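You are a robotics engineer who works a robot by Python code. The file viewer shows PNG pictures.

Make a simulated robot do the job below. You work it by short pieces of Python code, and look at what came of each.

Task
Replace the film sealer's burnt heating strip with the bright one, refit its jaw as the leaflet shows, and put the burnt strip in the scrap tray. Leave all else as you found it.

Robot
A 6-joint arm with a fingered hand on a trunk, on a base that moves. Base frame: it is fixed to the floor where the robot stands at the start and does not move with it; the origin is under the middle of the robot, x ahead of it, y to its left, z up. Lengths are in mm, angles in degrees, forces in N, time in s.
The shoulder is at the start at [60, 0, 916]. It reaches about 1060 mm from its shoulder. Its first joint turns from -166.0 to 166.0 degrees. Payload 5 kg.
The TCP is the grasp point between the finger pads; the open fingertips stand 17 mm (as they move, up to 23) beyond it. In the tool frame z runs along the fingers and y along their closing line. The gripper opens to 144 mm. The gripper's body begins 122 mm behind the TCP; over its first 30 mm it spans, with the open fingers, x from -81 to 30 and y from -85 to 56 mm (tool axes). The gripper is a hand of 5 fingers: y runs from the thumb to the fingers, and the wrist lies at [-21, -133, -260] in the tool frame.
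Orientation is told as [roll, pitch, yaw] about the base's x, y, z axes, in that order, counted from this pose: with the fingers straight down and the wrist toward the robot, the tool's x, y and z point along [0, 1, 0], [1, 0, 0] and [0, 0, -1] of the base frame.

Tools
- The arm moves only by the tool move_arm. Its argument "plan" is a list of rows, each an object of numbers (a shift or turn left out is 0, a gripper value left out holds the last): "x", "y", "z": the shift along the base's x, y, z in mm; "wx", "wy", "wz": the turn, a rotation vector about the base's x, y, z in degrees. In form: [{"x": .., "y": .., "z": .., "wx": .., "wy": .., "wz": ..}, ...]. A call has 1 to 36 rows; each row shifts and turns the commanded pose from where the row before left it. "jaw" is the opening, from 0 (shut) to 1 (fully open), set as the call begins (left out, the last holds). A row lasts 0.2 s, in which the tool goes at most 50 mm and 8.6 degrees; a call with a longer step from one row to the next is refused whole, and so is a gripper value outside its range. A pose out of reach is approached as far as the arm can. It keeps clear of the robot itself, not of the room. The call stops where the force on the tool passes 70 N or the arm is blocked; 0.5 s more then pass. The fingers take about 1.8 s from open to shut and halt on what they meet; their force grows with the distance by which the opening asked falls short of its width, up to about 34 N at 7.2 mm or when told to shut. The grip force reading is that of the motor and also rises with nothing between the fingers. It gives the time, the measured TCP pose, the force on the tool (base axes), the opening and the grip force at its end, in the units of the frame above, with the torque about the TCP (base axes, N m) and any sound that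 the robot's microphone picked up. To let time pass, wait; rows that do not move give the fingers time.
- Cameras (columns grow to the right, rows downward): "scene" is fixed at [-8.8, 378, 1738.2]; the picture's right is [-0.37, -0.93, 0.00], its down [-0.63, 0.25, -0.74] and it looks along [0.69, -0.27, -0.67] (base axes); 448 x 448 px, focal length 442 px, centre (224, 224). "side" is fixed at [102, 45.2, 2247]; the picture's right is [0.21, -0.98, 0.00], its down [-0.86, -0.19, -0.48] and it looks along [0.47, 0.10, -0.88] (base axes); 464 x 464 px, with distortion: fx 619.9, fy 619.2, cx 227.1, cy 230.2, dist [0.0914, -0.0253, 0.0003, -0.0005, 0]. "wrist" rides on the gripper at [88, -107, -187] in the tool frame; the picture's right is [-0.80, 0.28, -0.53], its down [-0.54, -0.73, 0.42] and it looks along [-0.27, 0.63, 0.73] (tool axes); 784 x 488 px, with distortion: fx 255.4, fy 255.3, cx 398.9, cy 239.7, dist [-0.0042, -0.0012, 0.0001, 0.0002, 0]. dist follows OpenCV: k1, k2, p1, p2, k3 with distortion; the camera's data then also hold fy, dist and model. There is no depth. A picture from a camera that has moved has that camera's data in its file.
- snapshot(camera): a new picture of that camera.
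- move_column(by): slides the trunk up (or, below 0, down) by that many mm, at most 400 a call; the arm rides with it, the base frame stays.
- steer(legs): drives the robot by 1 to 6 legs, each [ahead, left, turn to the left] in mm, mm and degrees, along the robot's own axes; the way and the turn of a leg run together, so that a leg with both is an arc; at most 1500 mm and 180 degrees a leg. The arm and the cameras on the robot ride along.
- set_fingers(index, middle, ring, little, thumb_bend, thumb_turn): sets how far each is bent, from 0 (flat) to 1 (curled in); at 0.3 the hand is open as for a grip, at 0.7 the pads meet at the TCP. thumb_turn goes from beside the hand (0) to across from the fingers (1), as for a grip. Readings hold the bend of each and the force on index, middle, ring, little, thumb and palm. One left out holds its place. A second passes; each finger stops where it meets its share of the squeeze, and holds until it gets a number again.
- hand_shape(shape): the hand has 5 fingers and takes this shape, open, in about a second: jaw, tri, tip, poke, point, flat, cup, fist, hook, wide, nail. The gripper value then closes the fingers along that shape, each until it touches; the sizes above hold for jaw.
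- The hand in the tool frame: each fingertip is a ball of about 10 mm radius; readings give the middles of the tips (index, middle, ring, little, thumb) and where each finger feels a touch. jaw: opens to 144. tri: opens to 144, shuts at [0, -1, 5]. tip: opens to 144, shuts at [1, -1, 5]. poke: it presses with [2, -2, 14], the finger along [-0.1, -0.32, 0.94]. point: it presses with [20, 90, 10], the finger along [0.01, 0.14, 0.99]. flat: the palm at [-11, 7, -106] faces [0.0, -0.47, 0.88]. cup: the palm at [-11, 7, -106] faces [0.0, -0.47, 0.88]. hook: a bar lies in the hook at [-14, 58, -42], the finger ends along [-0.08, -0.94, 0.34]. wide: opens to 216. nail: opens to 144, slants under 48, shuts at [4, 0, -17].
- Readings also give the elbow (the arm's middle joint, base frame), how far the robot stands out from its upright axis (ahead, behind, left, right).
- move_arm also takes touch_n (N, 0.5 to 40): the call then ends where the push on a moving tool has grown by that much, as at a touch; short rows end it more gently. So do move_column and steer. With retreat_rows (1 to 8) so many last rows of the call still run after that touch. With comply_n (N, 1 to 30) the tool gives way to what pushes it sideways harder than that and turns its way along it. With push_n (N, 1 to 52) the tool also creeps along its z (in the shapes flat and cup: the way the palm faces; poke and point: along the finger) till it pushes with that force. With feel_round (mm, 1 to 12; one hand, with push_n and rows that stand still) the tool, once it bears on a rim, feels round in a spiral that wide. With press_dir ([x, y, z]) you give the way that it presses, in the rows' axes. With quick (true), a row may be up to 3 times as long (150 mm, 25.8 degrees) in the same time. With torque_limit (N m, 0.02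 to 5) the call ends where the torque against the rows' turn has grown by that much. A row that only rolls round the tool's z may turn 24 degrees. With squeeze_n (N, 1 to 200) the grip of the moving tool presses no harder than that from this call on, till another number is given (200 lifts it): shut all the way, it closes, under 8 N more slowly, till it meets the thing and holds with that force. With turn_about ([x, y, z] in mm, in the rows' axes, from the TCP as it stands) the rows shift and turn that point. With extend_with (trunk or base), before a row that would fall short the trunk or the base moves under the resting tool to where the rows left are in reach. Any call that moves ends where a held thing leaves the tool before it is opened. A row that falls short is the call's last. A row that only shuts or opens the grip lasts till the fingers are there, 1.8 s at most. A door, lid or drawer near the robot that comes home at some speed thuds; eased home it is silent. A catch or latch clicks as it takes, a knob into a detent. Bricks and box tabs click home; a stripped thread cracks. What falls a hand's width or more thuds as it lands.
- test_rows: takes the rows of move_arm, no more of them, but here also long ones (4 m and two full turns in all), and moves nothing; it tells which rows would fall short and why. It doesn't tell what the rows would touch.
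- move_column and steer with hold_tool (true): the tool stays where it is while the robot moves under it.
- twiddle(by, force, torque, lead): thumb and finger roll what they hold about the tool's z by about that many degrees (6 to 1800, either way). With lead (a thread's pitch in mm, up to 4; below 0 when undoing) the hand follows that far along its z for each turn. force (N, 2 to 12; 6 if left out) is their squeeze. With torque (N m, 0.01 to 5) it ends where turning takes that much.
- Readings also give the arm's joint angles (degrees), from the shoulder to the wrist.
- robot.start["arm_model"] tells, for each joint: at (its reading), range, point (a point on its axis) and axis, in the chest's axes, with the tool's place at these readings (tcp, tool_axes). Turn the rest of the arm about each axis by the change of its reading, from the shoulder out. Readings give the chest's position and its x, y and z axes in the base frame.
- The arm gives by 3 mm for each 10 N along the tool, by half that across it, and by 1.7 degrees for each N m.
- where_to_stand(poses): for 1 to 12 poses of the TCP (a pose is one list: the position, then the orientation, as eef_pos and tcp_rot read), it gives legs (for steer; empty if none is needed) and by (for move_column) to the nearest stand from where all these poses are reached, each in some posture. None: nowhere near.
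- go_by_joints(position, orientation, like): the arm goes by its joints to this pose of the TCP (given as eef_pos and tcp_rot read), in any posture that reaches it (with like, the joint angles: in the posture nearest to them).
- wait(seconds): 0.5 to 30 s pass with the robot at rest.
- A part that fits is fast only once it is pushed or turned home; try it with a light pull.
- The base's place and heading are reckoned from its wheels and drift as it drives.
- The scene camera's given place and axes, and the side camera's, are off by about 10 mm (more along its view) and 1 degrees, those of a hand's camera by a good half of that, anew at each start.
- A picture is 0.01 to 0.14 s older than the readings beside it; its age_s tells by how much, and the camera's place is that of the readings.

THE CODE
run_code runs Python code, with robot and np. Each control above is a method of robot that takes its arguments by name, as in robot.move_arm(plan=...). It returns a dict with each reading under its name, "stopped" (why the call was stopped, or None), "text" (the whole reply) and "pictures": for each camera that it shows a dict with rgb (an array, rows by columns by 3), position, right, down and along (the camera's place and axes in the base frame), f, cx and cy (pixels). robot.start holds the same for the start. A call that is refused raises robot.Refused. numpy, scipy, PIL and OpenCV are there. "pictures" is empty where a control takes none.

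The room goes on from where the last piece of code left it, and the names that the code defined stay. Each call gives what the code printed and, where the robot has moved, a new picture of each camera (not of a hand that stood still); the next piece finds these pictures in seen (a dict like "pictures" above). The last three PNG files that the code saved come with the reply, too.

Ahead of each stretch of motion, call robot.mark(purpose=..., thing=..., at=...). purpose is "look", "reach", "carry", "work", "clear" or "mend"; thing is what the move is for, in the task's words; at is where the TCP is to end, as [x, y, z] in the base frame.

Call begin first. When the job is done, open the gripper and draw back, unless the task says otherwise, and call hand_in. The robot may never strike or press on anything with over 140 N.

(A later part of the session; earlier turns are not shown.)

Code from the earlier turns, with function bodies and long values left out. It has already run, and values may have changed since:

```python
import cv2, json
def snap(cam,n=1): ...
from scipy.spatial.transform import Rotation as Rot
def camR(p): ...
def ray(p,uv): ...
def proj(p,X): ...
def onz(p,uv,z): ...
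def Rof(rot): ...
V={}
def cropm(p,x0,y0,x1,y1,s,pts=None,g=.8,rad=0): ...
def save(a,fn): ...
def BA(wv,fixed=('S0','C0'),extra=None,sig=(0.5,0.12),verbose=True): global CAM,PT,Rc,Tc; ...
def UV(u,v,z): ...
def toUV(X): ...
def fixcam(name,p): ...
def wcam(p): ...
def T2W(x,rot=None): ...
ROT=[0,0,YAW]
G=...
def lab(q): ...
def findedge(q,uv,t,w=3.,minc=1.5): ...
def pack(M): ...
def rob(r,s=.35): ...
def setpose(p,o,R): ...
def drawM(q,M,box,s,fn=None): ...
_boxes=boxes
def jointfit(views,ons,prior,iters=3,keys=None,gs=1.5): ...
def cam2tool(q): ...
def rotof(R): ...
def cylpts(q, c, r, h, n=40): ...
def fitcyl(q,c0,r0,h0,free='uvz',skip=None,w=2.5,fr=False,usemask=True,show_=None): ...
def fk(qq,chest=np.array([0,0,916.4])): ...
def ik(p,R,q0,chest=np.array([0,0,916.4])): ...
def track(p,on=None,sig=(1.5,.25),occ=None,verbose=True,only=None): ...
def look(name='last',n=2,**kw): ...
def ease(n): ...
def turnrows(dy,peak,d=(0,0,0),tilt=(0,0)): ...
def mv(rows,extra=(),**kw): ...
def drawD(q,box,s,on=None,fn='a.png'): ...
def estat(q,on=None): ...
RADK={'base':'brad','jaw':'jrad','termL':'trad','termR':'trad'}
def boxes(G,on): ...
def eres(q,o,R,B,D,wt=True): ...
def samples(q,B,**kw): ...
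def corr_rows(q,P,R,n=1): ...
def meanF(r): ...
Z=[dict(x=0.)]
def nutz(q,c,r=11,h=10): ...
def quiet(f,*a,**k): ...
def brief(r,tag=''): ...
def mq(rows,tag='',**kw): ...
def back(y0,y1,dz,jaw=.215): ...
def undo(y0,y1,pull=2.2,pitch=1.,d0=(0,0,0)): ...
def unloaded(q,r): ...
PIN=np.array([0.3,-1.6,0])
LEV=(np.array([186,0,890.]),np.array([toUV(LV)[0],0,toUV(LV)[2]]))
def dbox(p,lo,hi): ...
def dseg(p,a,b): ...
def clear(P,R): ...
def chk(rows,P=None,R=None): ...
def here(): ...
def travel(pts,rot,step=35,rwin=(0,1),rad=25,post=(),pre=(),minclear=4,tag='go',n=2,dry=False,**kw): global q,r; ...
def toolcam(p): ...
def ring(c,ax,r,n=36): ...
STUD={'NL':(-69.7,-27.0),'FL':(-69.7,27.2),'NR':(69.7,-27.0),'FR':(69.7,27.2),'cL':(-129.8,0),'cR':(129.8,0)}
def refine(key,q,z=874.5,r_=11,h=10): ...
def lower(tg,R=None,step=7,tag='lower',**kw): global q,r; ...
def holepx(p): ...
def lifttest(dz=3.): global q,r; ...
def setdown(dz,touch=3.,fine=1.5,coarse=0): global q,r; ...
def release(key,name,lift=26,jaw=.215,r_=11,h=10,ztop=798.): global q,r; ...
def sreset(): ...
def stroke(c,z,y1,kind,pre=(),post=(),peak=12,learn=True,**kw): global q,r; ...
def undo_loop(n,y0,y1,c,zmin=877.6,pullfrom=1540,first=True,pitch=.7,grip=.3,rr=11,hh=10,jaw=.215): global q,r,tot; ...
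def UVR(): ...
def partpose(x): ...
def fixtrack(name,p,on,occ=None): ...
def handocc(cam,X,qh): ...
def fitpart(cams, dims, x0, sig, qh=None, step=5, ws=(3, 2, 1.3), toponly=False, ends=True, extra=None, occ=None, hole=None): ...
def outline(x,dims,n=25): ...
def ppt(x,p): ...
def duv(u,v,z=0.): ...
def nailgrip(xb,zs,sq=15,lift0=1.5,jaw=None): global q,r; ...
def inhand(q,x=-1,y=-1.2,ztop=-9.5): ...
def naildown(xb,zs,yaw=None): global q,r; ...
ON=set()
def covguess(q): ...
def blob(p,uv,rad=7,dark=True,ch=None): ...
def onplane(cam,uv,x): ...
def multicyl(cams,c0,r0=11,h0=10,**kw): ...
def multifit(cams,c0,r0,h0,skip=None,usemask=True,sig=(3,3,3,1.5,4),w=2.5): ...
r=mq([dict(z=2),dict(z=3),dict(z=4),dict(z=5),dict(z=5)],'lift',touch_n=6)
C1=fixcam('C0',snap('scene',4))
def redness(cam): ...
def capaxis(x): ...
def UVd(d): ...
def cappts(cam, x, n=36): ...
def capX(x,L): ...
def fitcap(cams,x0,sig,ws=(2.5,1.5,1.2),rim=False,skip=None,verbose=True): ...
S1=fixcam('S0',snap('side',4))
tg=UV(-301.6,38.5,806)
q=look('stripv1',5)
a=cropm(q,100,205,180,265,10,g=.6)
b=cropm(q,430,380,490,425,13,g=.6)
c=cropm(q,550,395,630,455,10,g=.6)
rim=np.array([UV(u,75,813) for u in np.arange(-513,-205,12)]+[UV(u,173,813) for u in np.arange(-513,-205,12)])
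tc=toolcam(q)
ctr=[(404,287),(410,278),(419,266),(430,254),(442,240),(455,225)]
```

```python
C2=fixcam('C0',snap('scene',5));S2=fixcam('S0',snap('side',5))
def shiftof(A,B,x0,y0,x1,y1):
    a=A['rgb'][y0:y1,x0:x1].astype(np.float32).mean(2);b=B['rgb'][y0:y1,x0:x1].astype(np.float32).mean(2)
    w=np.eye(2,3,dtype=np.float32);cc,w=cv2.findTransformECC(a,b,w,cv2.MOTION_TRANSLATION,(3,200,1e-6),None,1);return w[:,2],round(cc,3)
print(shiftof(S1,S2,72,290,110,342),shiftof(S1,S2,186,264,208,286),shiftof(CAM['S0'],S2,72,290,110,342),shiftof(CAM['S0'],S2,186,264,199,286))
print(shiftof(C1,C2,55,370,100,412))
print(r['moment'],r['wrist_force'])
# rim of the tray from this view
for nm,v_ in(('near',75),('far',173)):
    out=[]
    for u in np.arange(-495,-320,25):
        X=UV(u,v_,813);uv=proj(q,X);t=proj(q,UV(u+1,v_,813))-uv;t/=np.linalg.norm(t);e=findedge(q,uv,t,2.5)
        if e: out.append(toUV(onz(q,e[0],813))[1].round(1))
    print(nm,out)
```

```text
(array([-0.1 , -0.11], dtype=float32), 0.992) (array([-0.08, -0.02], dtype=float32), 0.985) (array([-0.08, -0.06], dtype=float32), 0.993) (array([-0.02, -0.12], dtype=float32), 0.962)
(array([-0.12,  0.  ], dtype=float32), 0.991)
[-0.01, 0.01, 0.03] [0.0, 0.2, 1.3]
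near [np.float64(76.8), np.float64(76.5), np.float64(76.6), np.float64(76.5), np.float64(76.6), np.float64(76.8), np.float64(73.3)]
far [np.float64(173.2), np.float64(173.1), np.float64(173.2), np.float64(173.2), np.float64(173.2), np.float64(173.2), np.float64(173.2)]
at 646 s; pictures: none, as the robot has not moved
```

```python
robot.mark(purpose='carry',thing='left red cap',at=UV(-300,36,798).tolist())
rows=turnrows(46,11,d=UVd([0,-3,0]))
n=len(rows);zz=np.diff(3.5*np.sin(np.linspace(0,np.pi*.85,n+1)))
for w_,z_ in zip(rows,zz): w_['z']=float(z_)
rows=[dict(z=1.5,**{k:v for k,v in duv(0,-1).items() if k!='z'})]+rows
r=mq(rows,'turn');q=look(verbose=True)
setdown(6,touch=2.2,fine=1.0)
save(cropm(q,310,230,490,370,6,g=.6),'a.png')
```

```text
turn t 648.4 uv [-300.76   34.74  799.5 ] [-0.1, 0.2, 75.0] F [ 0.   0.  -0.5] M [-0.02, 0.02, 0.01] open 9.5 None []
  track uv [-301.18   34.71  801.14] rot [-0.29  0.17 75.21] vs read [-0.24  0.36  1.64] n 69 mad 0.08 out 0.06
down t 649.9 uv [-301.11   34.71  799.1 ] [0.0, 0.2, 74.9] F [0.6 0.2 0.7] M [0.0, -0.01, -0.02] open 8.4 stopped in row 5: the force on the tool changed by as much as was asked; the commanded pose now lies on the row's line, as far along as the tool got ["stopped in row 5: the force on the tool changed by as much as was asked; the commanded pose now lies on the row's line, as far along as the tool got"]
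      true [-302.31   34.62  798.53] [10.7, 9.6] [[-0.5, 7.9, 6.5], None, None, None, [-1.3, -9.5, 4.0]]
at 650 s; pictures: scene, wrist, side, a.png
```

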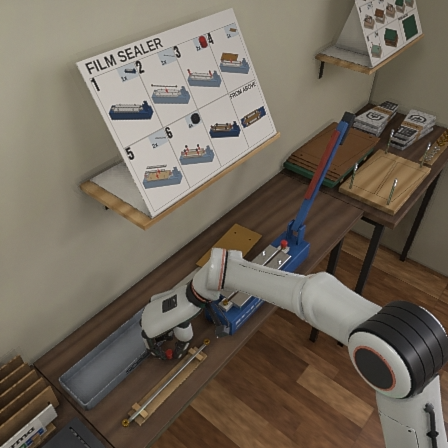

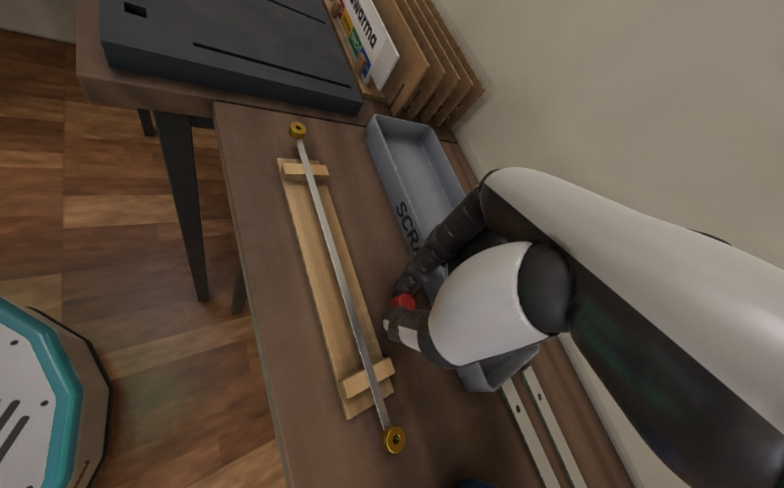

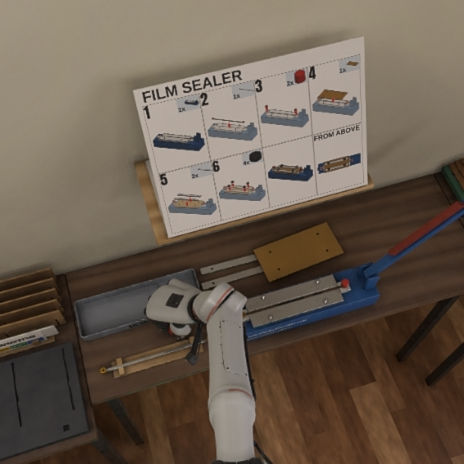

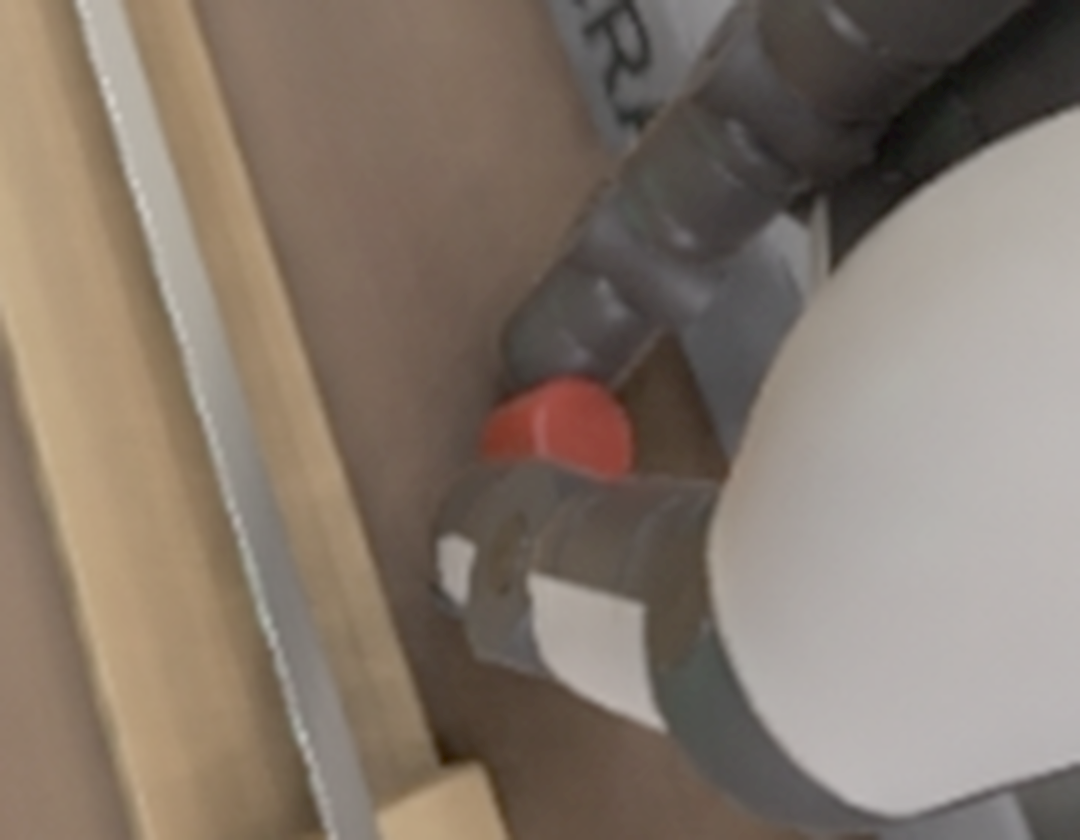

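```python
q=look('stripv2',5)
P0=q['P']+q['Rt']@np.array([-1,-1.2,0])
robot.mark(purpose='clear',thing='left red cap',at=(q['P']+[0,0,28]).tolist())
r=mq([dict(z=.3)]+Z*2+[dict(z=4),dict(z=11),dict(z=13)],'release',jaw=.19);q=look('relcapL',3)
CAPS={}
x=np.r_[toUV(P0)[:2],797,0,0,8.75,13.8]
CAPS['L']=fitcap([q],x,[3,3,.3,.01,.01,.1,.1])
save(cropm(q,330,250,470,360,8,proj(q,capX(CAPS['L'],cappts(q,CAPS['L']))[0]),g=.6),'a.png')
```

```text
track uv [-302.3    34.61  798.55] rot [-0.17  0.17 75.05] vs read [-0.67  0.99 -0.55] n 72 mad 0.13 out 0.04
release t 652.4 uv [-300.49   34.6   826.1 ] [0.0, 0.2, 74.9] F [ 0.2 -0.4 -0.7] M [-0.03, 0.01, 0.01] open 28.2 None []
  track uv [-300.76   34.83  826.67] rot [-0.1   0.21 75.08] vs read [0.08 0.35 0.57] n 69 mad 0.06 out 0.01
  cap [-298.93   33.66  796.96    0.     -0.      8.68   13.78] [(34, np.float64(0.12))]
at 652 s; pictures: scene, wrist, side, a.png
```

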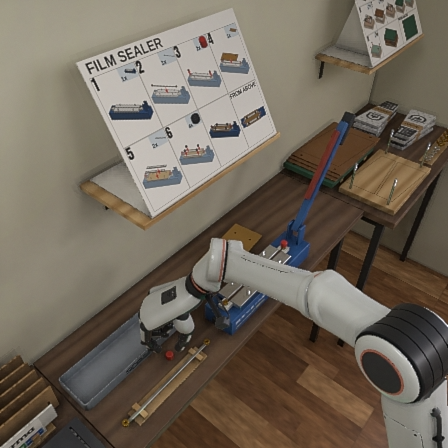

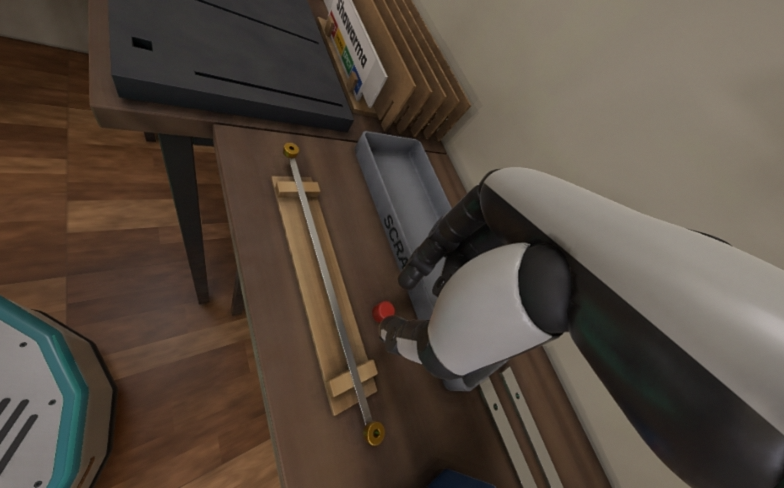

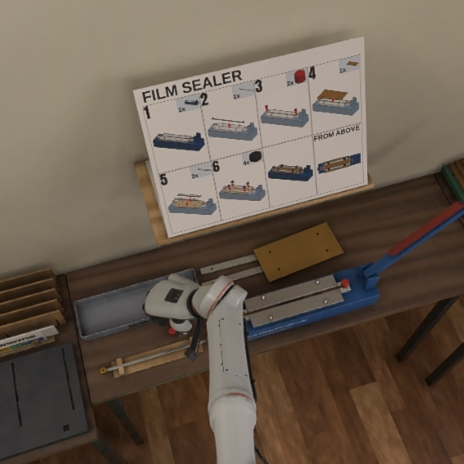

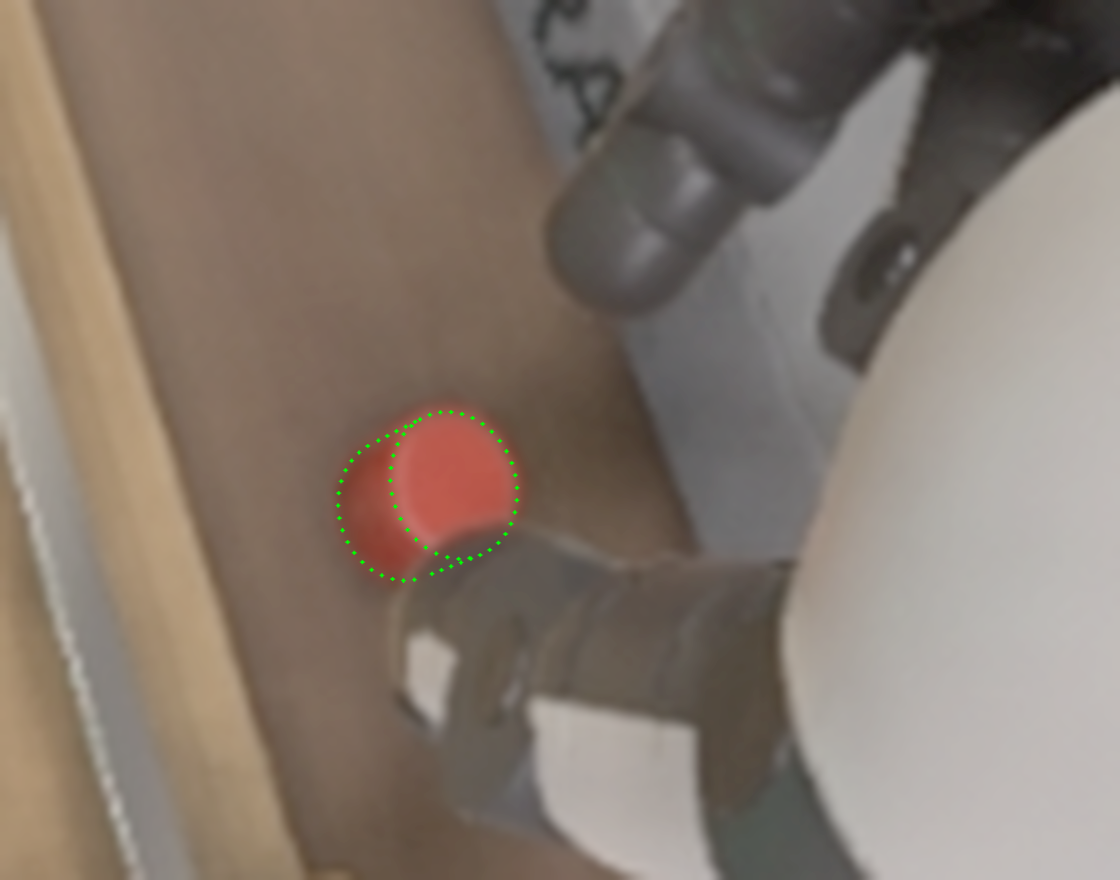

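```python
print(LEV,STUD)
cR=np.array([130.3,.4,873.7])
for tilt in (0,6,10):
  for yaw in (20,29,40,50,60,75,90):
    R=Rof([0,0,yaw]);R=Rot.from_rotvec(UVd([0,-tilt,0]),degrees=True).as_matrix()@R
    P=UV(cR[0],cR[1],873)-R@PIN
    m=clear(P,R);m2=clear(P+[0,0,28],R)
    print(tilt,yaw,{k:round(v) for k,v in m.items() if v<45},{k:round(v) for k,v in m2.items() if v<45})
```

```text
(array([186.,   0., 890.]), array([ 384.46,    0.  , 1169.74])) {'NL': (-69.7, -27.0), 'FL': (-69.9, 27.5), 'NR': (70.1, -26.5), 'FR': (70.1, 27.6), 'cL': (-129.8, 0.4), 'cR': (130.6, 0.5)}
0 20 {'lever': -3, 'jaw': 32, 'post': 13} {'lever': 13, 'post': 39}
0 29 {'lever': 3, 'jaw': 32, 'post': 15} {'lever': 17, 'post': 37}
0 40 {'lever': 11, 'jaw': 32, 'post': 16} {'lever': 25, 'post': 30}
0 50 {'lever': 19, 'jaw': 32, 'post': 13} {'lever': 33, 'post': 24}
0 60 {'lever': 18, 'jaw': 34, 'post': 5} {'lever': 34, 'post': 18}
0 75 {'lever': 12, 'jaw': 38, 'post': -6} {'lever': 23, 'post': 11}
0 90 {'lever': -1, 'jaw': 42, 'post': -14} {'lever': 11, 'post': 9}
6 20 {'lever': 6, 'jaw': 31, 'post': 18} {'lever': 22, 'post': 43}
6 29 {'lever': 11, 'jaw': 32, 'post': 20} {'lever': 26, 'post': 39}
6 40 {'lever': 19, 'jaw': 33, 'post': 20} {'lever': 33, 'post': 33}
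6 50 {'lever': 27, 'jaw': 34, 'post': 16} {'lever': 40, 'post': 27}
6 60 {'lever': 26, 'jaw': 36, 'post': 9} {'lever': 37, 'post': 21}
6 75 {'lever': 15, 'jaw': 40, 'post': -2} {'lever': 26, 'post': 15}
6 90 {'lever': 3, 'jaw': 44, 'post': -14} {'lever': 15, 'post': 13}
10 20 {'lever': 12, 'jaw': 30, 'post': 22} {'lever': 28}
10 29 {'lever': 17, 'jaw': 32, 'post': 23} {'lever': 32, 'post': 41}
10 40 {'lever': 24, 'jaw': 33, 'post': 23} {'lever': 39, 'post': 34}
10 50 {'lever': 31, 'jaw': 35, 'post': 19} {'post': 28}
10 60 {'lever': 28, 'jaw': 37, 'post': 11} {'lever': 40, 'post': 23}
10 75 {'lever': 17, 'jaw': 41, 'post': -1} {'lever': 29, 'post': 18}
10 90 {'lever': 5, 'jaw': 43, 'post': -12} {'lever': 18, 'post': 16}
at 652 s; pictures: none, as the robot has not moved
```

```python
RC=[0,0,46.]
PINC=np.array([0.,-1.4,0])
tgc=UV(cR[0],cR[1],872.3)-T2W(PINC,RC)
robot.mark(purpose='reach',thing='right red cap',at=tgc.tolist())
travel([UV(-270,25,905),UV(-150,0,915),UV(60,0,912),tgc+[0,0,24]],RC,step=45,rad=50,minclear=8,jaw=.215,n=3)
x=fitcap([q],[130.3,.4,873.7,0,0,8.75,13.8],[2,2,.5,.01,.01,.1,.1])
save(cropm(q,330,250,470,360,8,proj(q,capX(x,cappts(q,x))[0]),g=.6),'a.png')
```

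```text
rows 17 clear {'lever': 27, 'post': 24}
go t 656.3 uv [129.6    1.76 895.  ] [-0.2, 0.1, 46.4] F [ 0.3  0.3 -0.3] M [0.01, 0.03, -0.04] open 30.5 None []
  track uv [129.44   1.27 893.63] rot [-0.08 -0.24 46.48] vs read [-0.5  -0.1  -1.37] n 233 mad 0.34 out 0.15
      err [-0.64  0.17 -2.67]
  cap [129.13  -0.32 873.6   -0.    -0.     8.72  13.79] [(36, np.float64(0.1))]
at 656 s; pictures: scene, wrist, side, a.png
```

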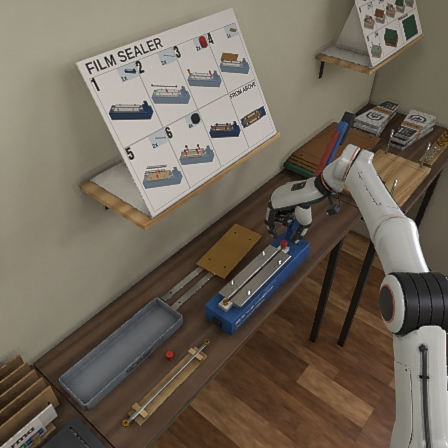

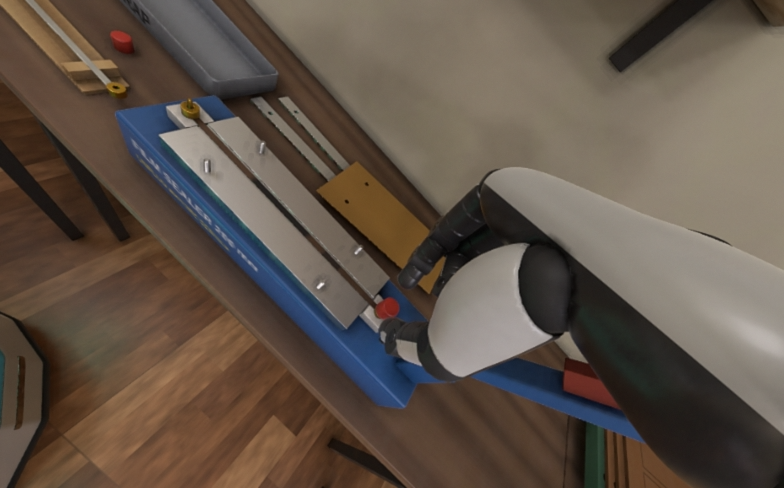

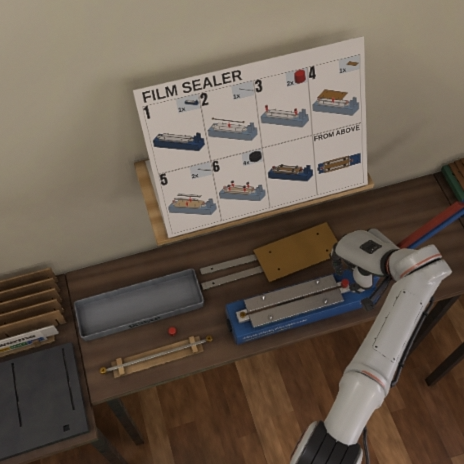

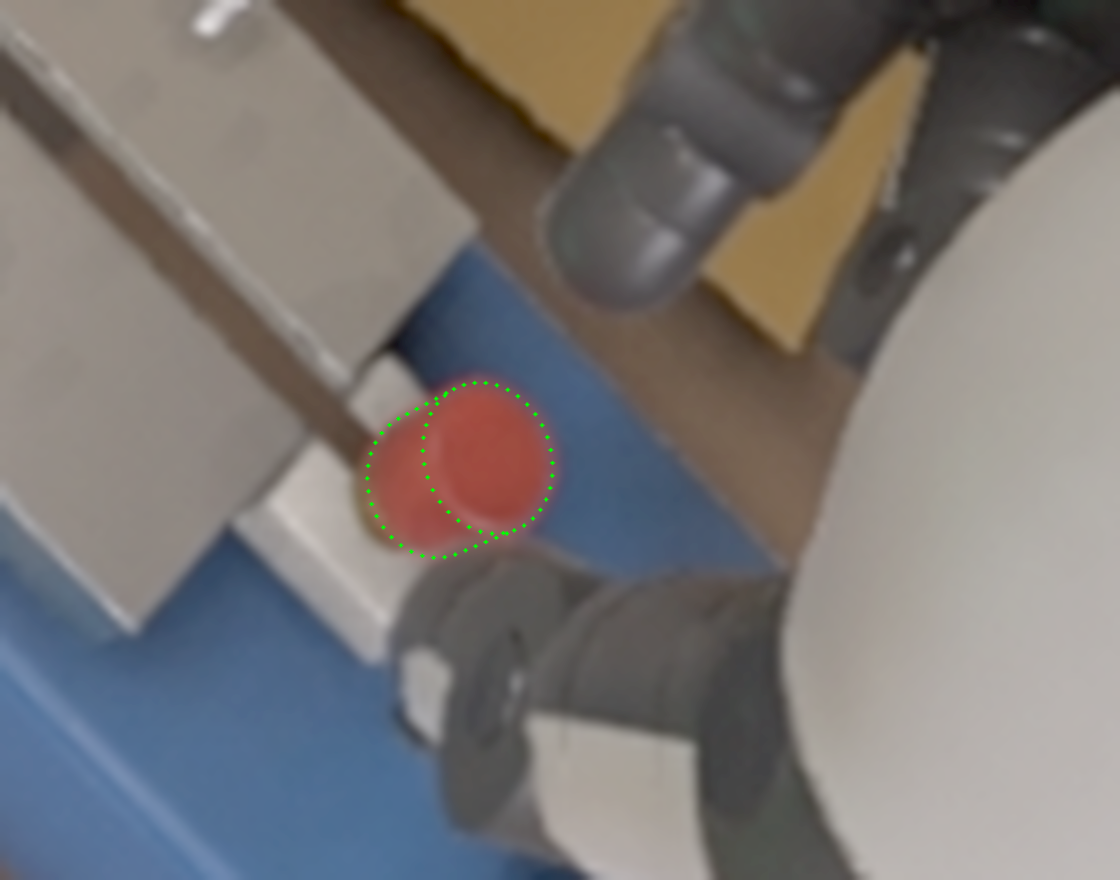

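```python
B=boxes(G,ON)
def perobj(q):
    for nm,d in q['D'].items():
        e=eres(q,q['position'],camR(q),B,{nm:d},False);print(nm,len(e),np.median(e).round(2),np.median(np.abs(e)).round(2))
perobj(q)
q2=track(V['last'],only=['base','jaw','termL','termR']);perobj(q2)
x2=fitcap([q2],[130.3,.4,873.7,0,0,8.75,13.8],[2,2,.5,.01,.01,.1,.1])
q3=track(V['last'],only=['rest','table','tray'])
C2=fixcam('C0',snap('scene',5));S2=fixcam('S0',snap('side',5))
print('side sealer',shiftof(CAM['S0'],S2,222,318,262,346),'scene',shiftof(CAM['C0'],C2,203,308,245,338),'rest',shiftof(CAM['S0'],S2,98,345,200,380))
pts=np.vstack([d[1] for d in q['D'].values()])
save(cropm(q,0,0,560,488,3,pts,g=.6),'a.png')
```

```text
base 60 -0.05 0.11
jaw 88 0.28 0.53
rest 8 0.11 0.17
table 60 -0.01 0.34
termL 3 -0.62 0.62
termR 2 -1.14 1.14
tray 12 -0.02 0.03
  track uv [129.13   2.7  892.03] rot [-0.08  0.39 46.41] vs read [ 0.6   0.87 -2.97] n 149 mad 0.13 out 0.07
base 61 0.04 0.09
jaw 84 0.02 0.15
termL 3 -0.47 0.47
termR 1 -0.92 0.92
  cap [128.52  -0.09 873.57  -0.    -0.     8.69  13.78] [(35, np.float64(0.14))]
  track uv [130.47   0.94 896.08] rot [-0.24 -0.05 46.46] vs read [-0.29 -1.16  1.08] n 80 mad 0.11 out 0.05
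side sealer (array([-0.02, -0.09], dtype=float32), 0.939) scene (array([-0.07,  0.03], dtype=float32), 0.989) rest (array([ 0.01, -0.02], dtype=float32), 0.996)
at 656 s; pictures: a.png
```

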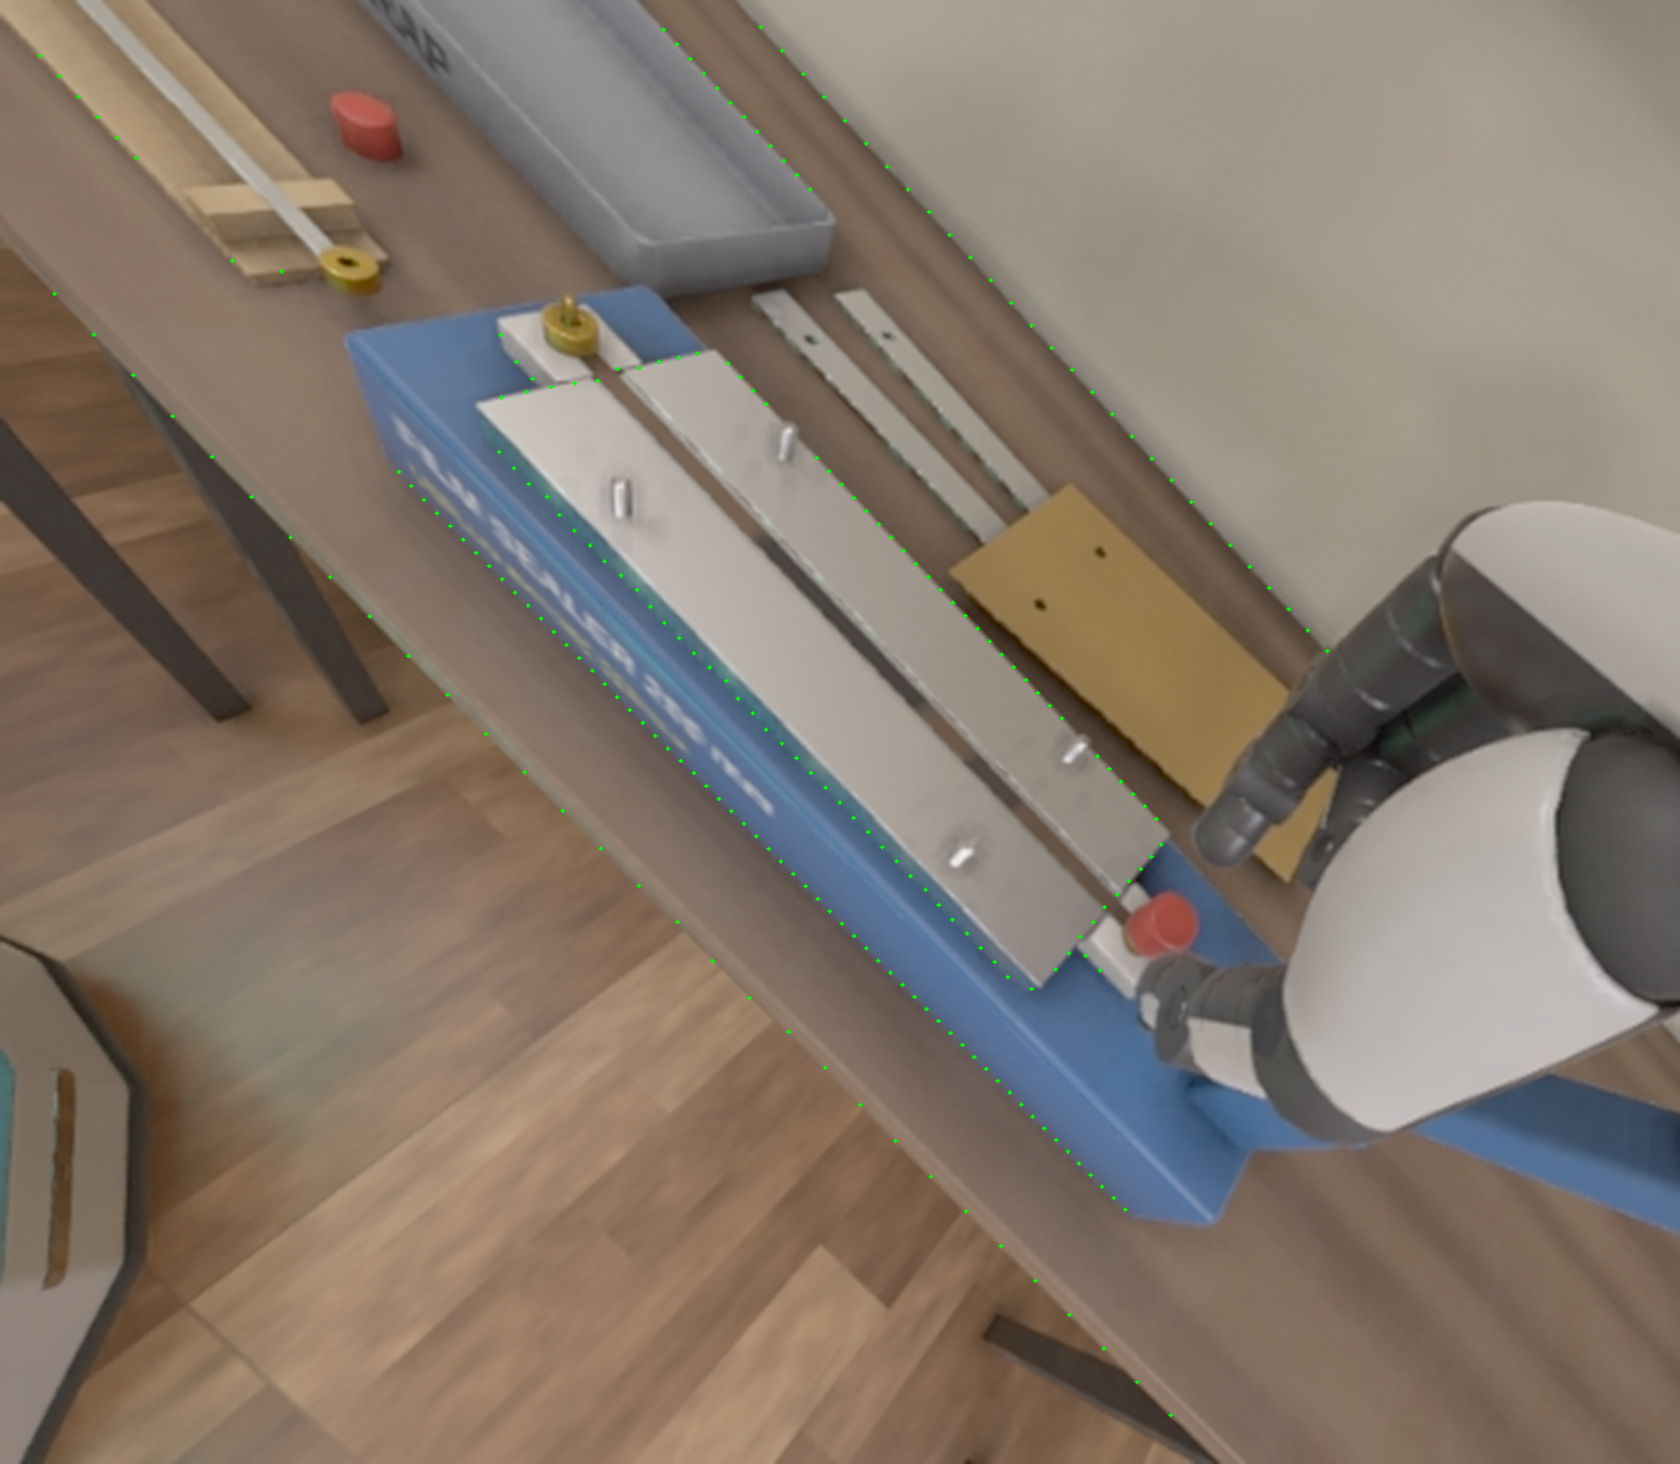

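```python
print(RADK)
V['capR0']=V['last'];CAM['capR0']=q
```

```text
{'base': 'brad', 'jaw': 'jrad', 'termL': 'trad', 'termR': 'trad'}
at 656 s; pictures: none, as the robot has not moved
```

```python
Gold=dict(G)
G.update(ju0=-G['ju'],ju1=G['ju'],jv0=-G['jv'],jv1=G['jv'],tu0=-G['tu'],tu1=G['tu'],tva=-G['tv'],tvb=G['tv'])
__boxes=_boxes
def _boxes(G,on):
    B=__boxes(G,on);s=G['sth']
    B['jaw']=([G['ju0'],G['jv0'],G['bz']],[G['ju1'],G['jv1'],G['jz']],s,(0,0))
    B['termL']=([G['tu0'],G['tva'],G['bz']],[-117,G['tvb'],G['tz']],s,(0,0))
    B['termR']=([117,G['tva'],G['bz']],[G['tu1'],G['tvb'],G['tz']],s,(0,0))
    return B
views=['K5','R1','R2','cap0','capL1','stripv1','capR0']
for v in views: print(v,toUV(V[v]['tcp']),rotof(V[v]['R']))
save(np.vstack([np.hstack([V[v]['rgb'] for v in ['K4','K5']]),np.hstack([V[v]['rgb'] for v in ['R1','R2']])]),'a.png')
```

```text
K5 [ 76.09 149.55 802.3 ] [-0.2 -0.3 29.2]
R1 [-130.57   -1.31  915.6 ] [ 0.3 -0.1 29. ]
R2 [-129.8    1.7  874. ] [-0.2 -0.1 29.1]
cap0 [-129.63    1.6   879.3 ] [-0.2 -0.2 29.1]
capL1 [-129.46    1.5   899.2 ] [-0.2 -0.2 29.1]
stripv1 [-300.18   39.46  808.1 ] [-0.3  0.1 29.2]
capR0 [129.6    1.76 895.  ] [-0.2  0.1 46.4]
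at 656 s; pictures: a.png
```

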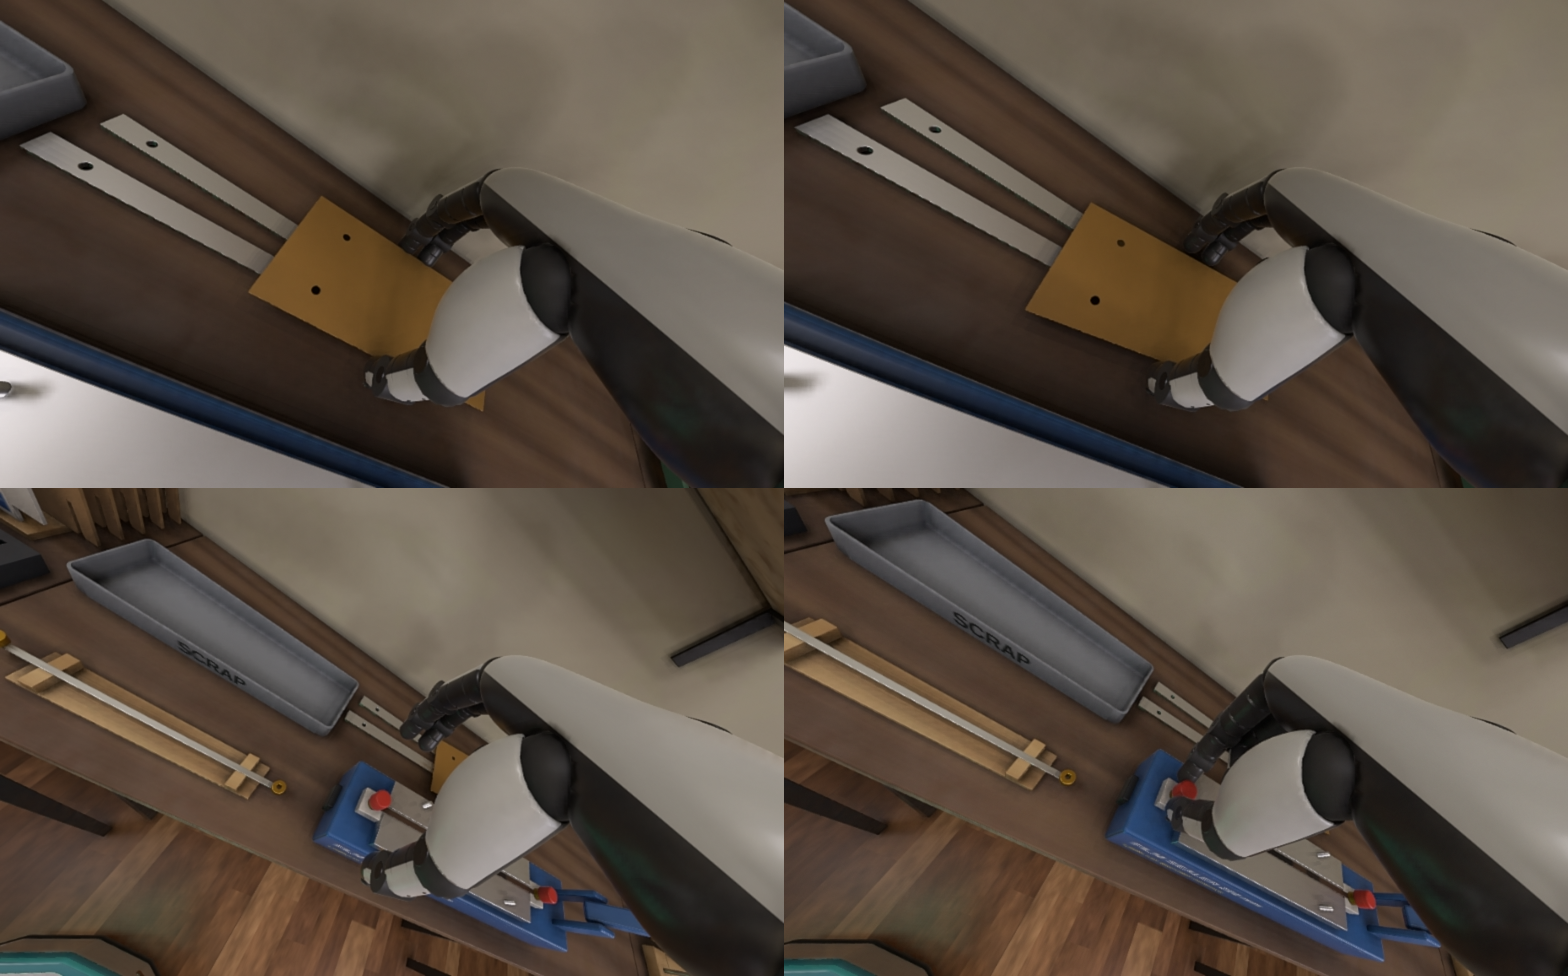

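```python
views=['R1','R2','cap0','capL1','stripv1','capR0']
prior={v:(wcam(V[v])['position'],camR(wcam(V[v])),(1.2,.25)) for v in views}
jointfit(views,{v:set() for v in views},prior,keys=['ju0','ju1','jv0','jv1','jz','jrad','tu0','tu1','tva','tvb','tz'],gs=1.5)
q=track(V['capR0']);CAM['capR0']=q;B=boxes(G,ON);perobj(q)
x=fitcap([q],[130.3,.4,873.7,0,0,8.75,13.8],[2,2,.5,.01,.01,.1,.1])
qq=track(V['capL1']);CAM['capL1']=qq
x=fitcap([q,qq],[130.3,.4,873.7,0,0,8.75,13.8],[2,2,2,.01,.01,.1,.1])
```

```text
R1 [-0.22  1.5  -0.3  -0.13 -0.03  0.07] 258 mad 0.09
R2 [-0.51  0.57 -0.73  0.09 -0.08  0.  ] 292 mad 0.1
cap0 [-0.65  0.13  0.61  0.08 -0.09  0.06] 293 mad 0.09
capL1 [-0.88  0.59 -0.05  0.01 -0.03  0.05] 271 mad 0.09
stripv1 [-0.41 -1.01 -1.37  0.09  0.    0.02] 130 mad 0.19
capR0 [-0.81 -0.82  0.75  0.   -0.15  0.02] 266 mad 0.15
{'ju0': -115.02, 'ju1': 115.35, 'jv0': -35.7, 'jv1': 36.64, 'jz': 855.0, 'jrad': 1.24, 'tu0': -143.21, 'tu1': 143.22, 'tva': -12.74, 'tvb': 13.09, 'tz': 849.21}
  track uv [130.14   1.09 896.04] rot [-0.22 -0.   46.45] vs read [-0.32 -0.79  1.04] n 250 mad 0.15 out 0.04
base 77 0.14 0.19
jaw 88 -0.07 0.11
rest 8 0.14 0.18
table 60 -0.08 0.16
termL 3 0.07 0.07
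termR 2 -0.21 0.21
tray 12 0.11 0.11
  cap [130.49   0.77 873.74  -0.    -0.     8.77  13.8 ] [(36, np.float64(0.08))]
  track uv [-130.51    1.2   899.2 ] rot [-0.19 -0.27 29.2 ] vs read [-0.78  0.77  0.  ] n 278 mad 0.09 out 0.01
  cap [130.11  -0.02 875.31  -0.    -0.     8.73  13.78] [(36, np.float64(0.11)), (50, np.float64(0.11))]
at 656 s; pictures: none, as the robot has not moved
```

```python
tgc=UV(130.4,.5,874.2)-T2W(PINC,RC)
lower(tgc,Rof(RC),step=8,touch_n=5)
r=mq(Z*3,'shut',jaw=0,squeeze_n=18);q=look('capR1',2)
print(r['finger forces'],r['touch'])
save(cropm(q,330,250,470,360,8,g=.6),'a.png')
```

```text
lower t 657.7 uv [130.27   1.72 874.1 ] [0.1, -0.2, 46.0] F [ 0.3 -0.5  0. ] M [-0.02, 0.02, -0.03] open 30.5 None []
      err [-0.04  0.15  0.13]
shut t 659.4 uv [129.67   1.26 873.5 ] [0.0, -0.1, 46.0] F [-0.8  -0.57  0.31] M [-0.02, 0.04, -0.01] open 13.3 None []
  track uv [130.07   1.22 873.39] rot [ 0.02 -0.27 45.94] vs read [ 0.17 -0.37 -0.11] n 229 mad 0.13 out 0.05
[15.2, 0.1, 0.1, 0.0, 16.9, 0.1] [[0.2, 8.2, 2.9], None, None, None, [0.9, -10.6, 2.7]]
at 659 s; pictures: scene, wrist, side, a.png
```

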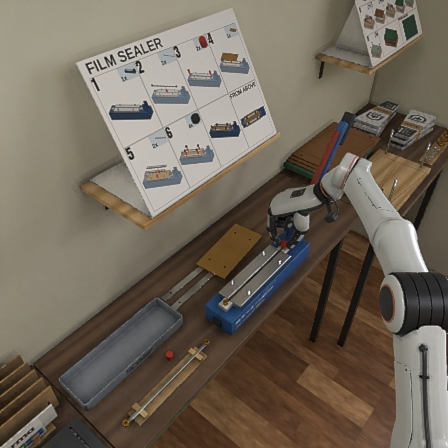

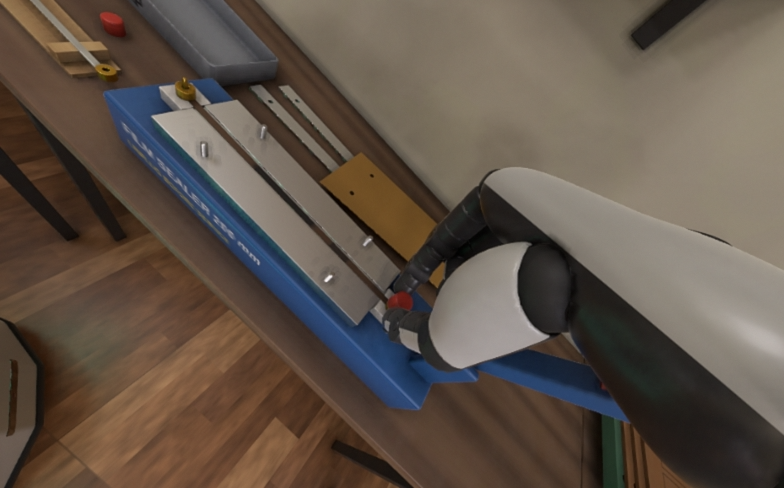

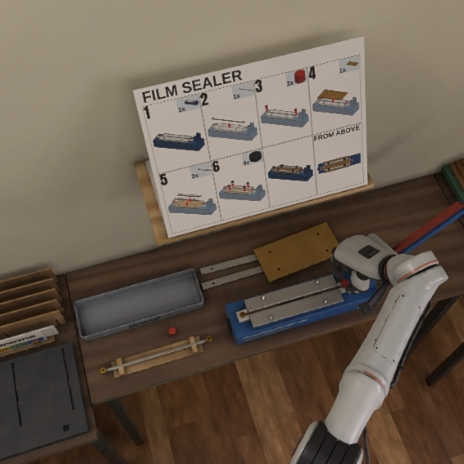

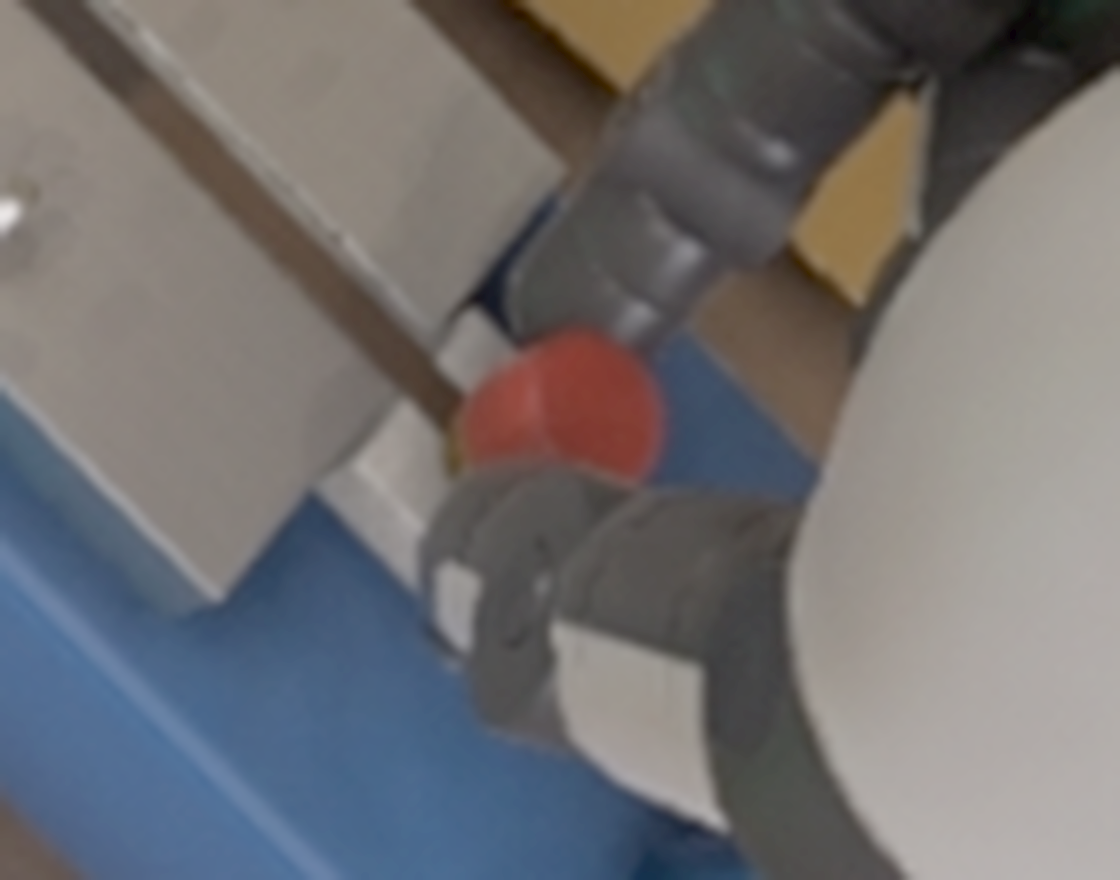

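```python
robot.mark(purpose='work',thing='right red cap',at=(q['P']+[0,0,26]).tolist())
r=mq([dict(z=1.5)]*5+[dict(z=3),dict(z=5),dict(z=5),dict(z=5)],'pull',touch_n=16);q=look('capR2',3)
print(r['finger forces'],r['touch'])
x0=np.r_[toUV(q['P']+q['Rt']@np.array([0,-1.3,-.5])),0,0,8.75,13.8]
xh=fitcap([q],x0,[2,1,1,5,5,.1,.1])
save(cropm(q,330,250,470,360,8,proj(q,capX(xh,cappts(q,xh))[0]),g=.6),'a.png')
```

```text
pull t 661.7 uv [129.55   2.7  901.3 ] [0.0, -0.2, 46.0] F [-0.3  0.2  0.1] M [-0.02, -0.04, -0.01] open 12.2 None ['heard: pop']
  track uv [129.5    2.56 899.58] rot [-0.01 -0.33 45.98] vs read [-0.14 -0.02 -1.72] n 254 mad 0.15 out 0.05
[16.4, 0.1, 0.0, 0.0, 16.2, 0.1] [[0.1, 9.1, 4.5], None, None, None, [-0.9, -9.3, 3.7]]
  cap [129.84   1.96 900.78   2.8   -0.81   8.8   13.8 ] [(29, np.float64(0.12))]
at 662 s; pictures: scene, wrist, side, a.png
```

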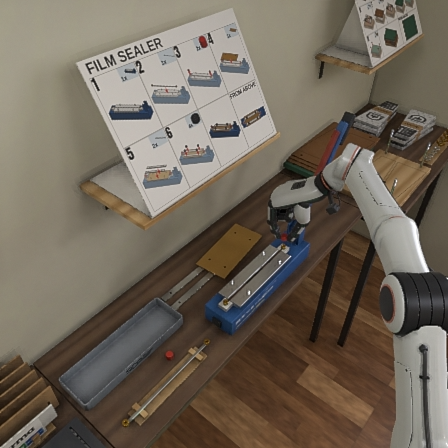

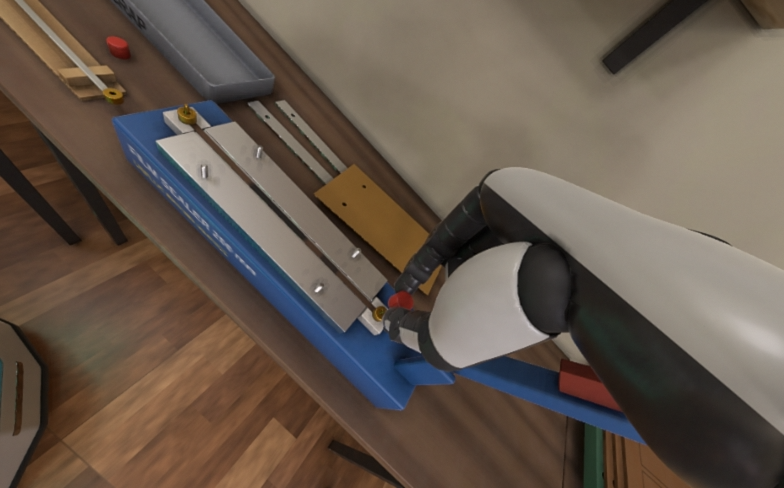

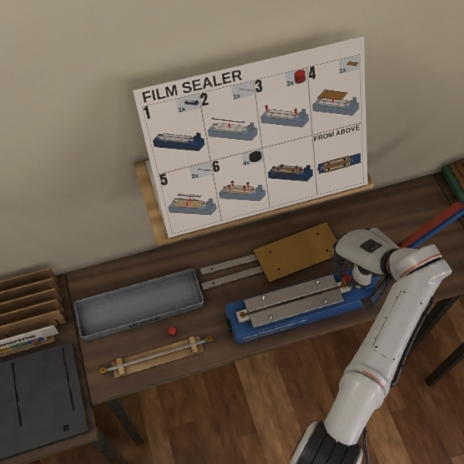

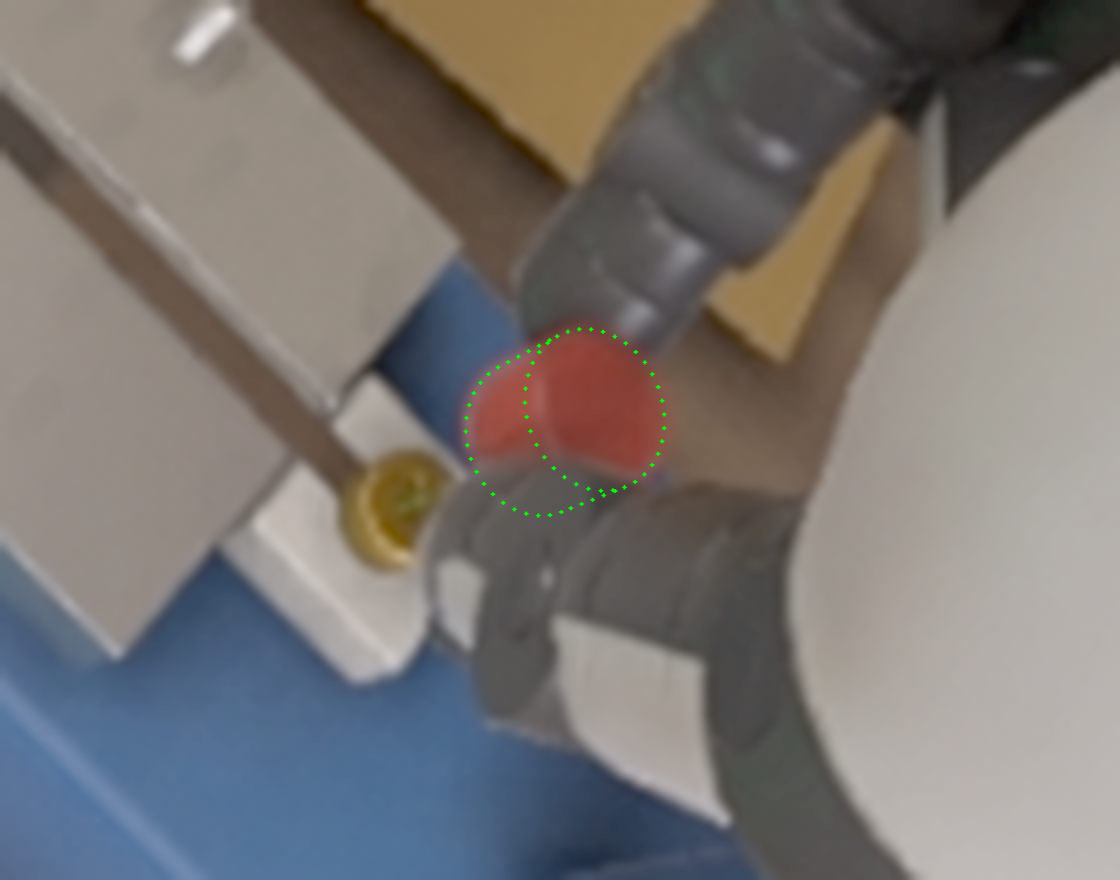

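```python
RK=[0,0,75.]
tg=UV(-256,36,805)
robot.mark(purpose='carry',thing='right red cap',at=UV(-256,36,798.5).tolist())
travel([UV(70,0,915),UV(-170,10,912),UV(-256,36,880),tg],RK,step=45,rad=50,minclear=8,rwin=(.15,.9))
print(r['finger forces'],r['touch'])
if r['finger forces'][0]>3 and np.abs(q['P']-tg)[:2].max()<4:
    setdown(9,touch=2.2,fine=1.1)
save(cropm(q,310,230,490,370,6,g=.6),'a.png')
```

```text
rows 16 clear {'lever': 33, 'post': 29, 'tray': 28}
go t 665.5 uv [-255.19   35.47  806.3 ] [0.1, 0.3, 74.8] F [0.5 0.4 1. ] M [0.0, 0.01, 0.0] open 12.3 None []
  track uv [-255.68   35.66  805.83] rot [ 0.08  0.33 74.96] vs read [-0.07  0.52 -0.47] n 84 mad 0.13 out 0.1
      err [-0.14 -0.45  0.83]
[16.6, 0.0, 0.1, 0.0, 16.2, 0.0] [[1.6, 9.2, 3.7], None, None, None, [-1.5, -8.0, 3.4]]
down t 668.0 uv [-256.24   36.06  796.5 ] [0.1, 0.3, 74.8] F [ 1.1 -0.7  0.7] M [-0.04, 0.01, -0.03] open 12.6 stopped in row 9: the force on the tool changed by as much as was asked; the commanded pose now lies on the row's line, as far along as the tool got ["stopped in row 9: the force on the tool changed by as much as was asked; the commanded pose now lies on the row's line, as far along as the tool got"]
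      true [-255.88   36.02  798.24] [18.1, 16.6] [[1.5, 9.3, 5.9], None, None, None, [0.3, -8.9, 2.9]]
at 668 s; pictures: scene, wrist, side, a.png
```

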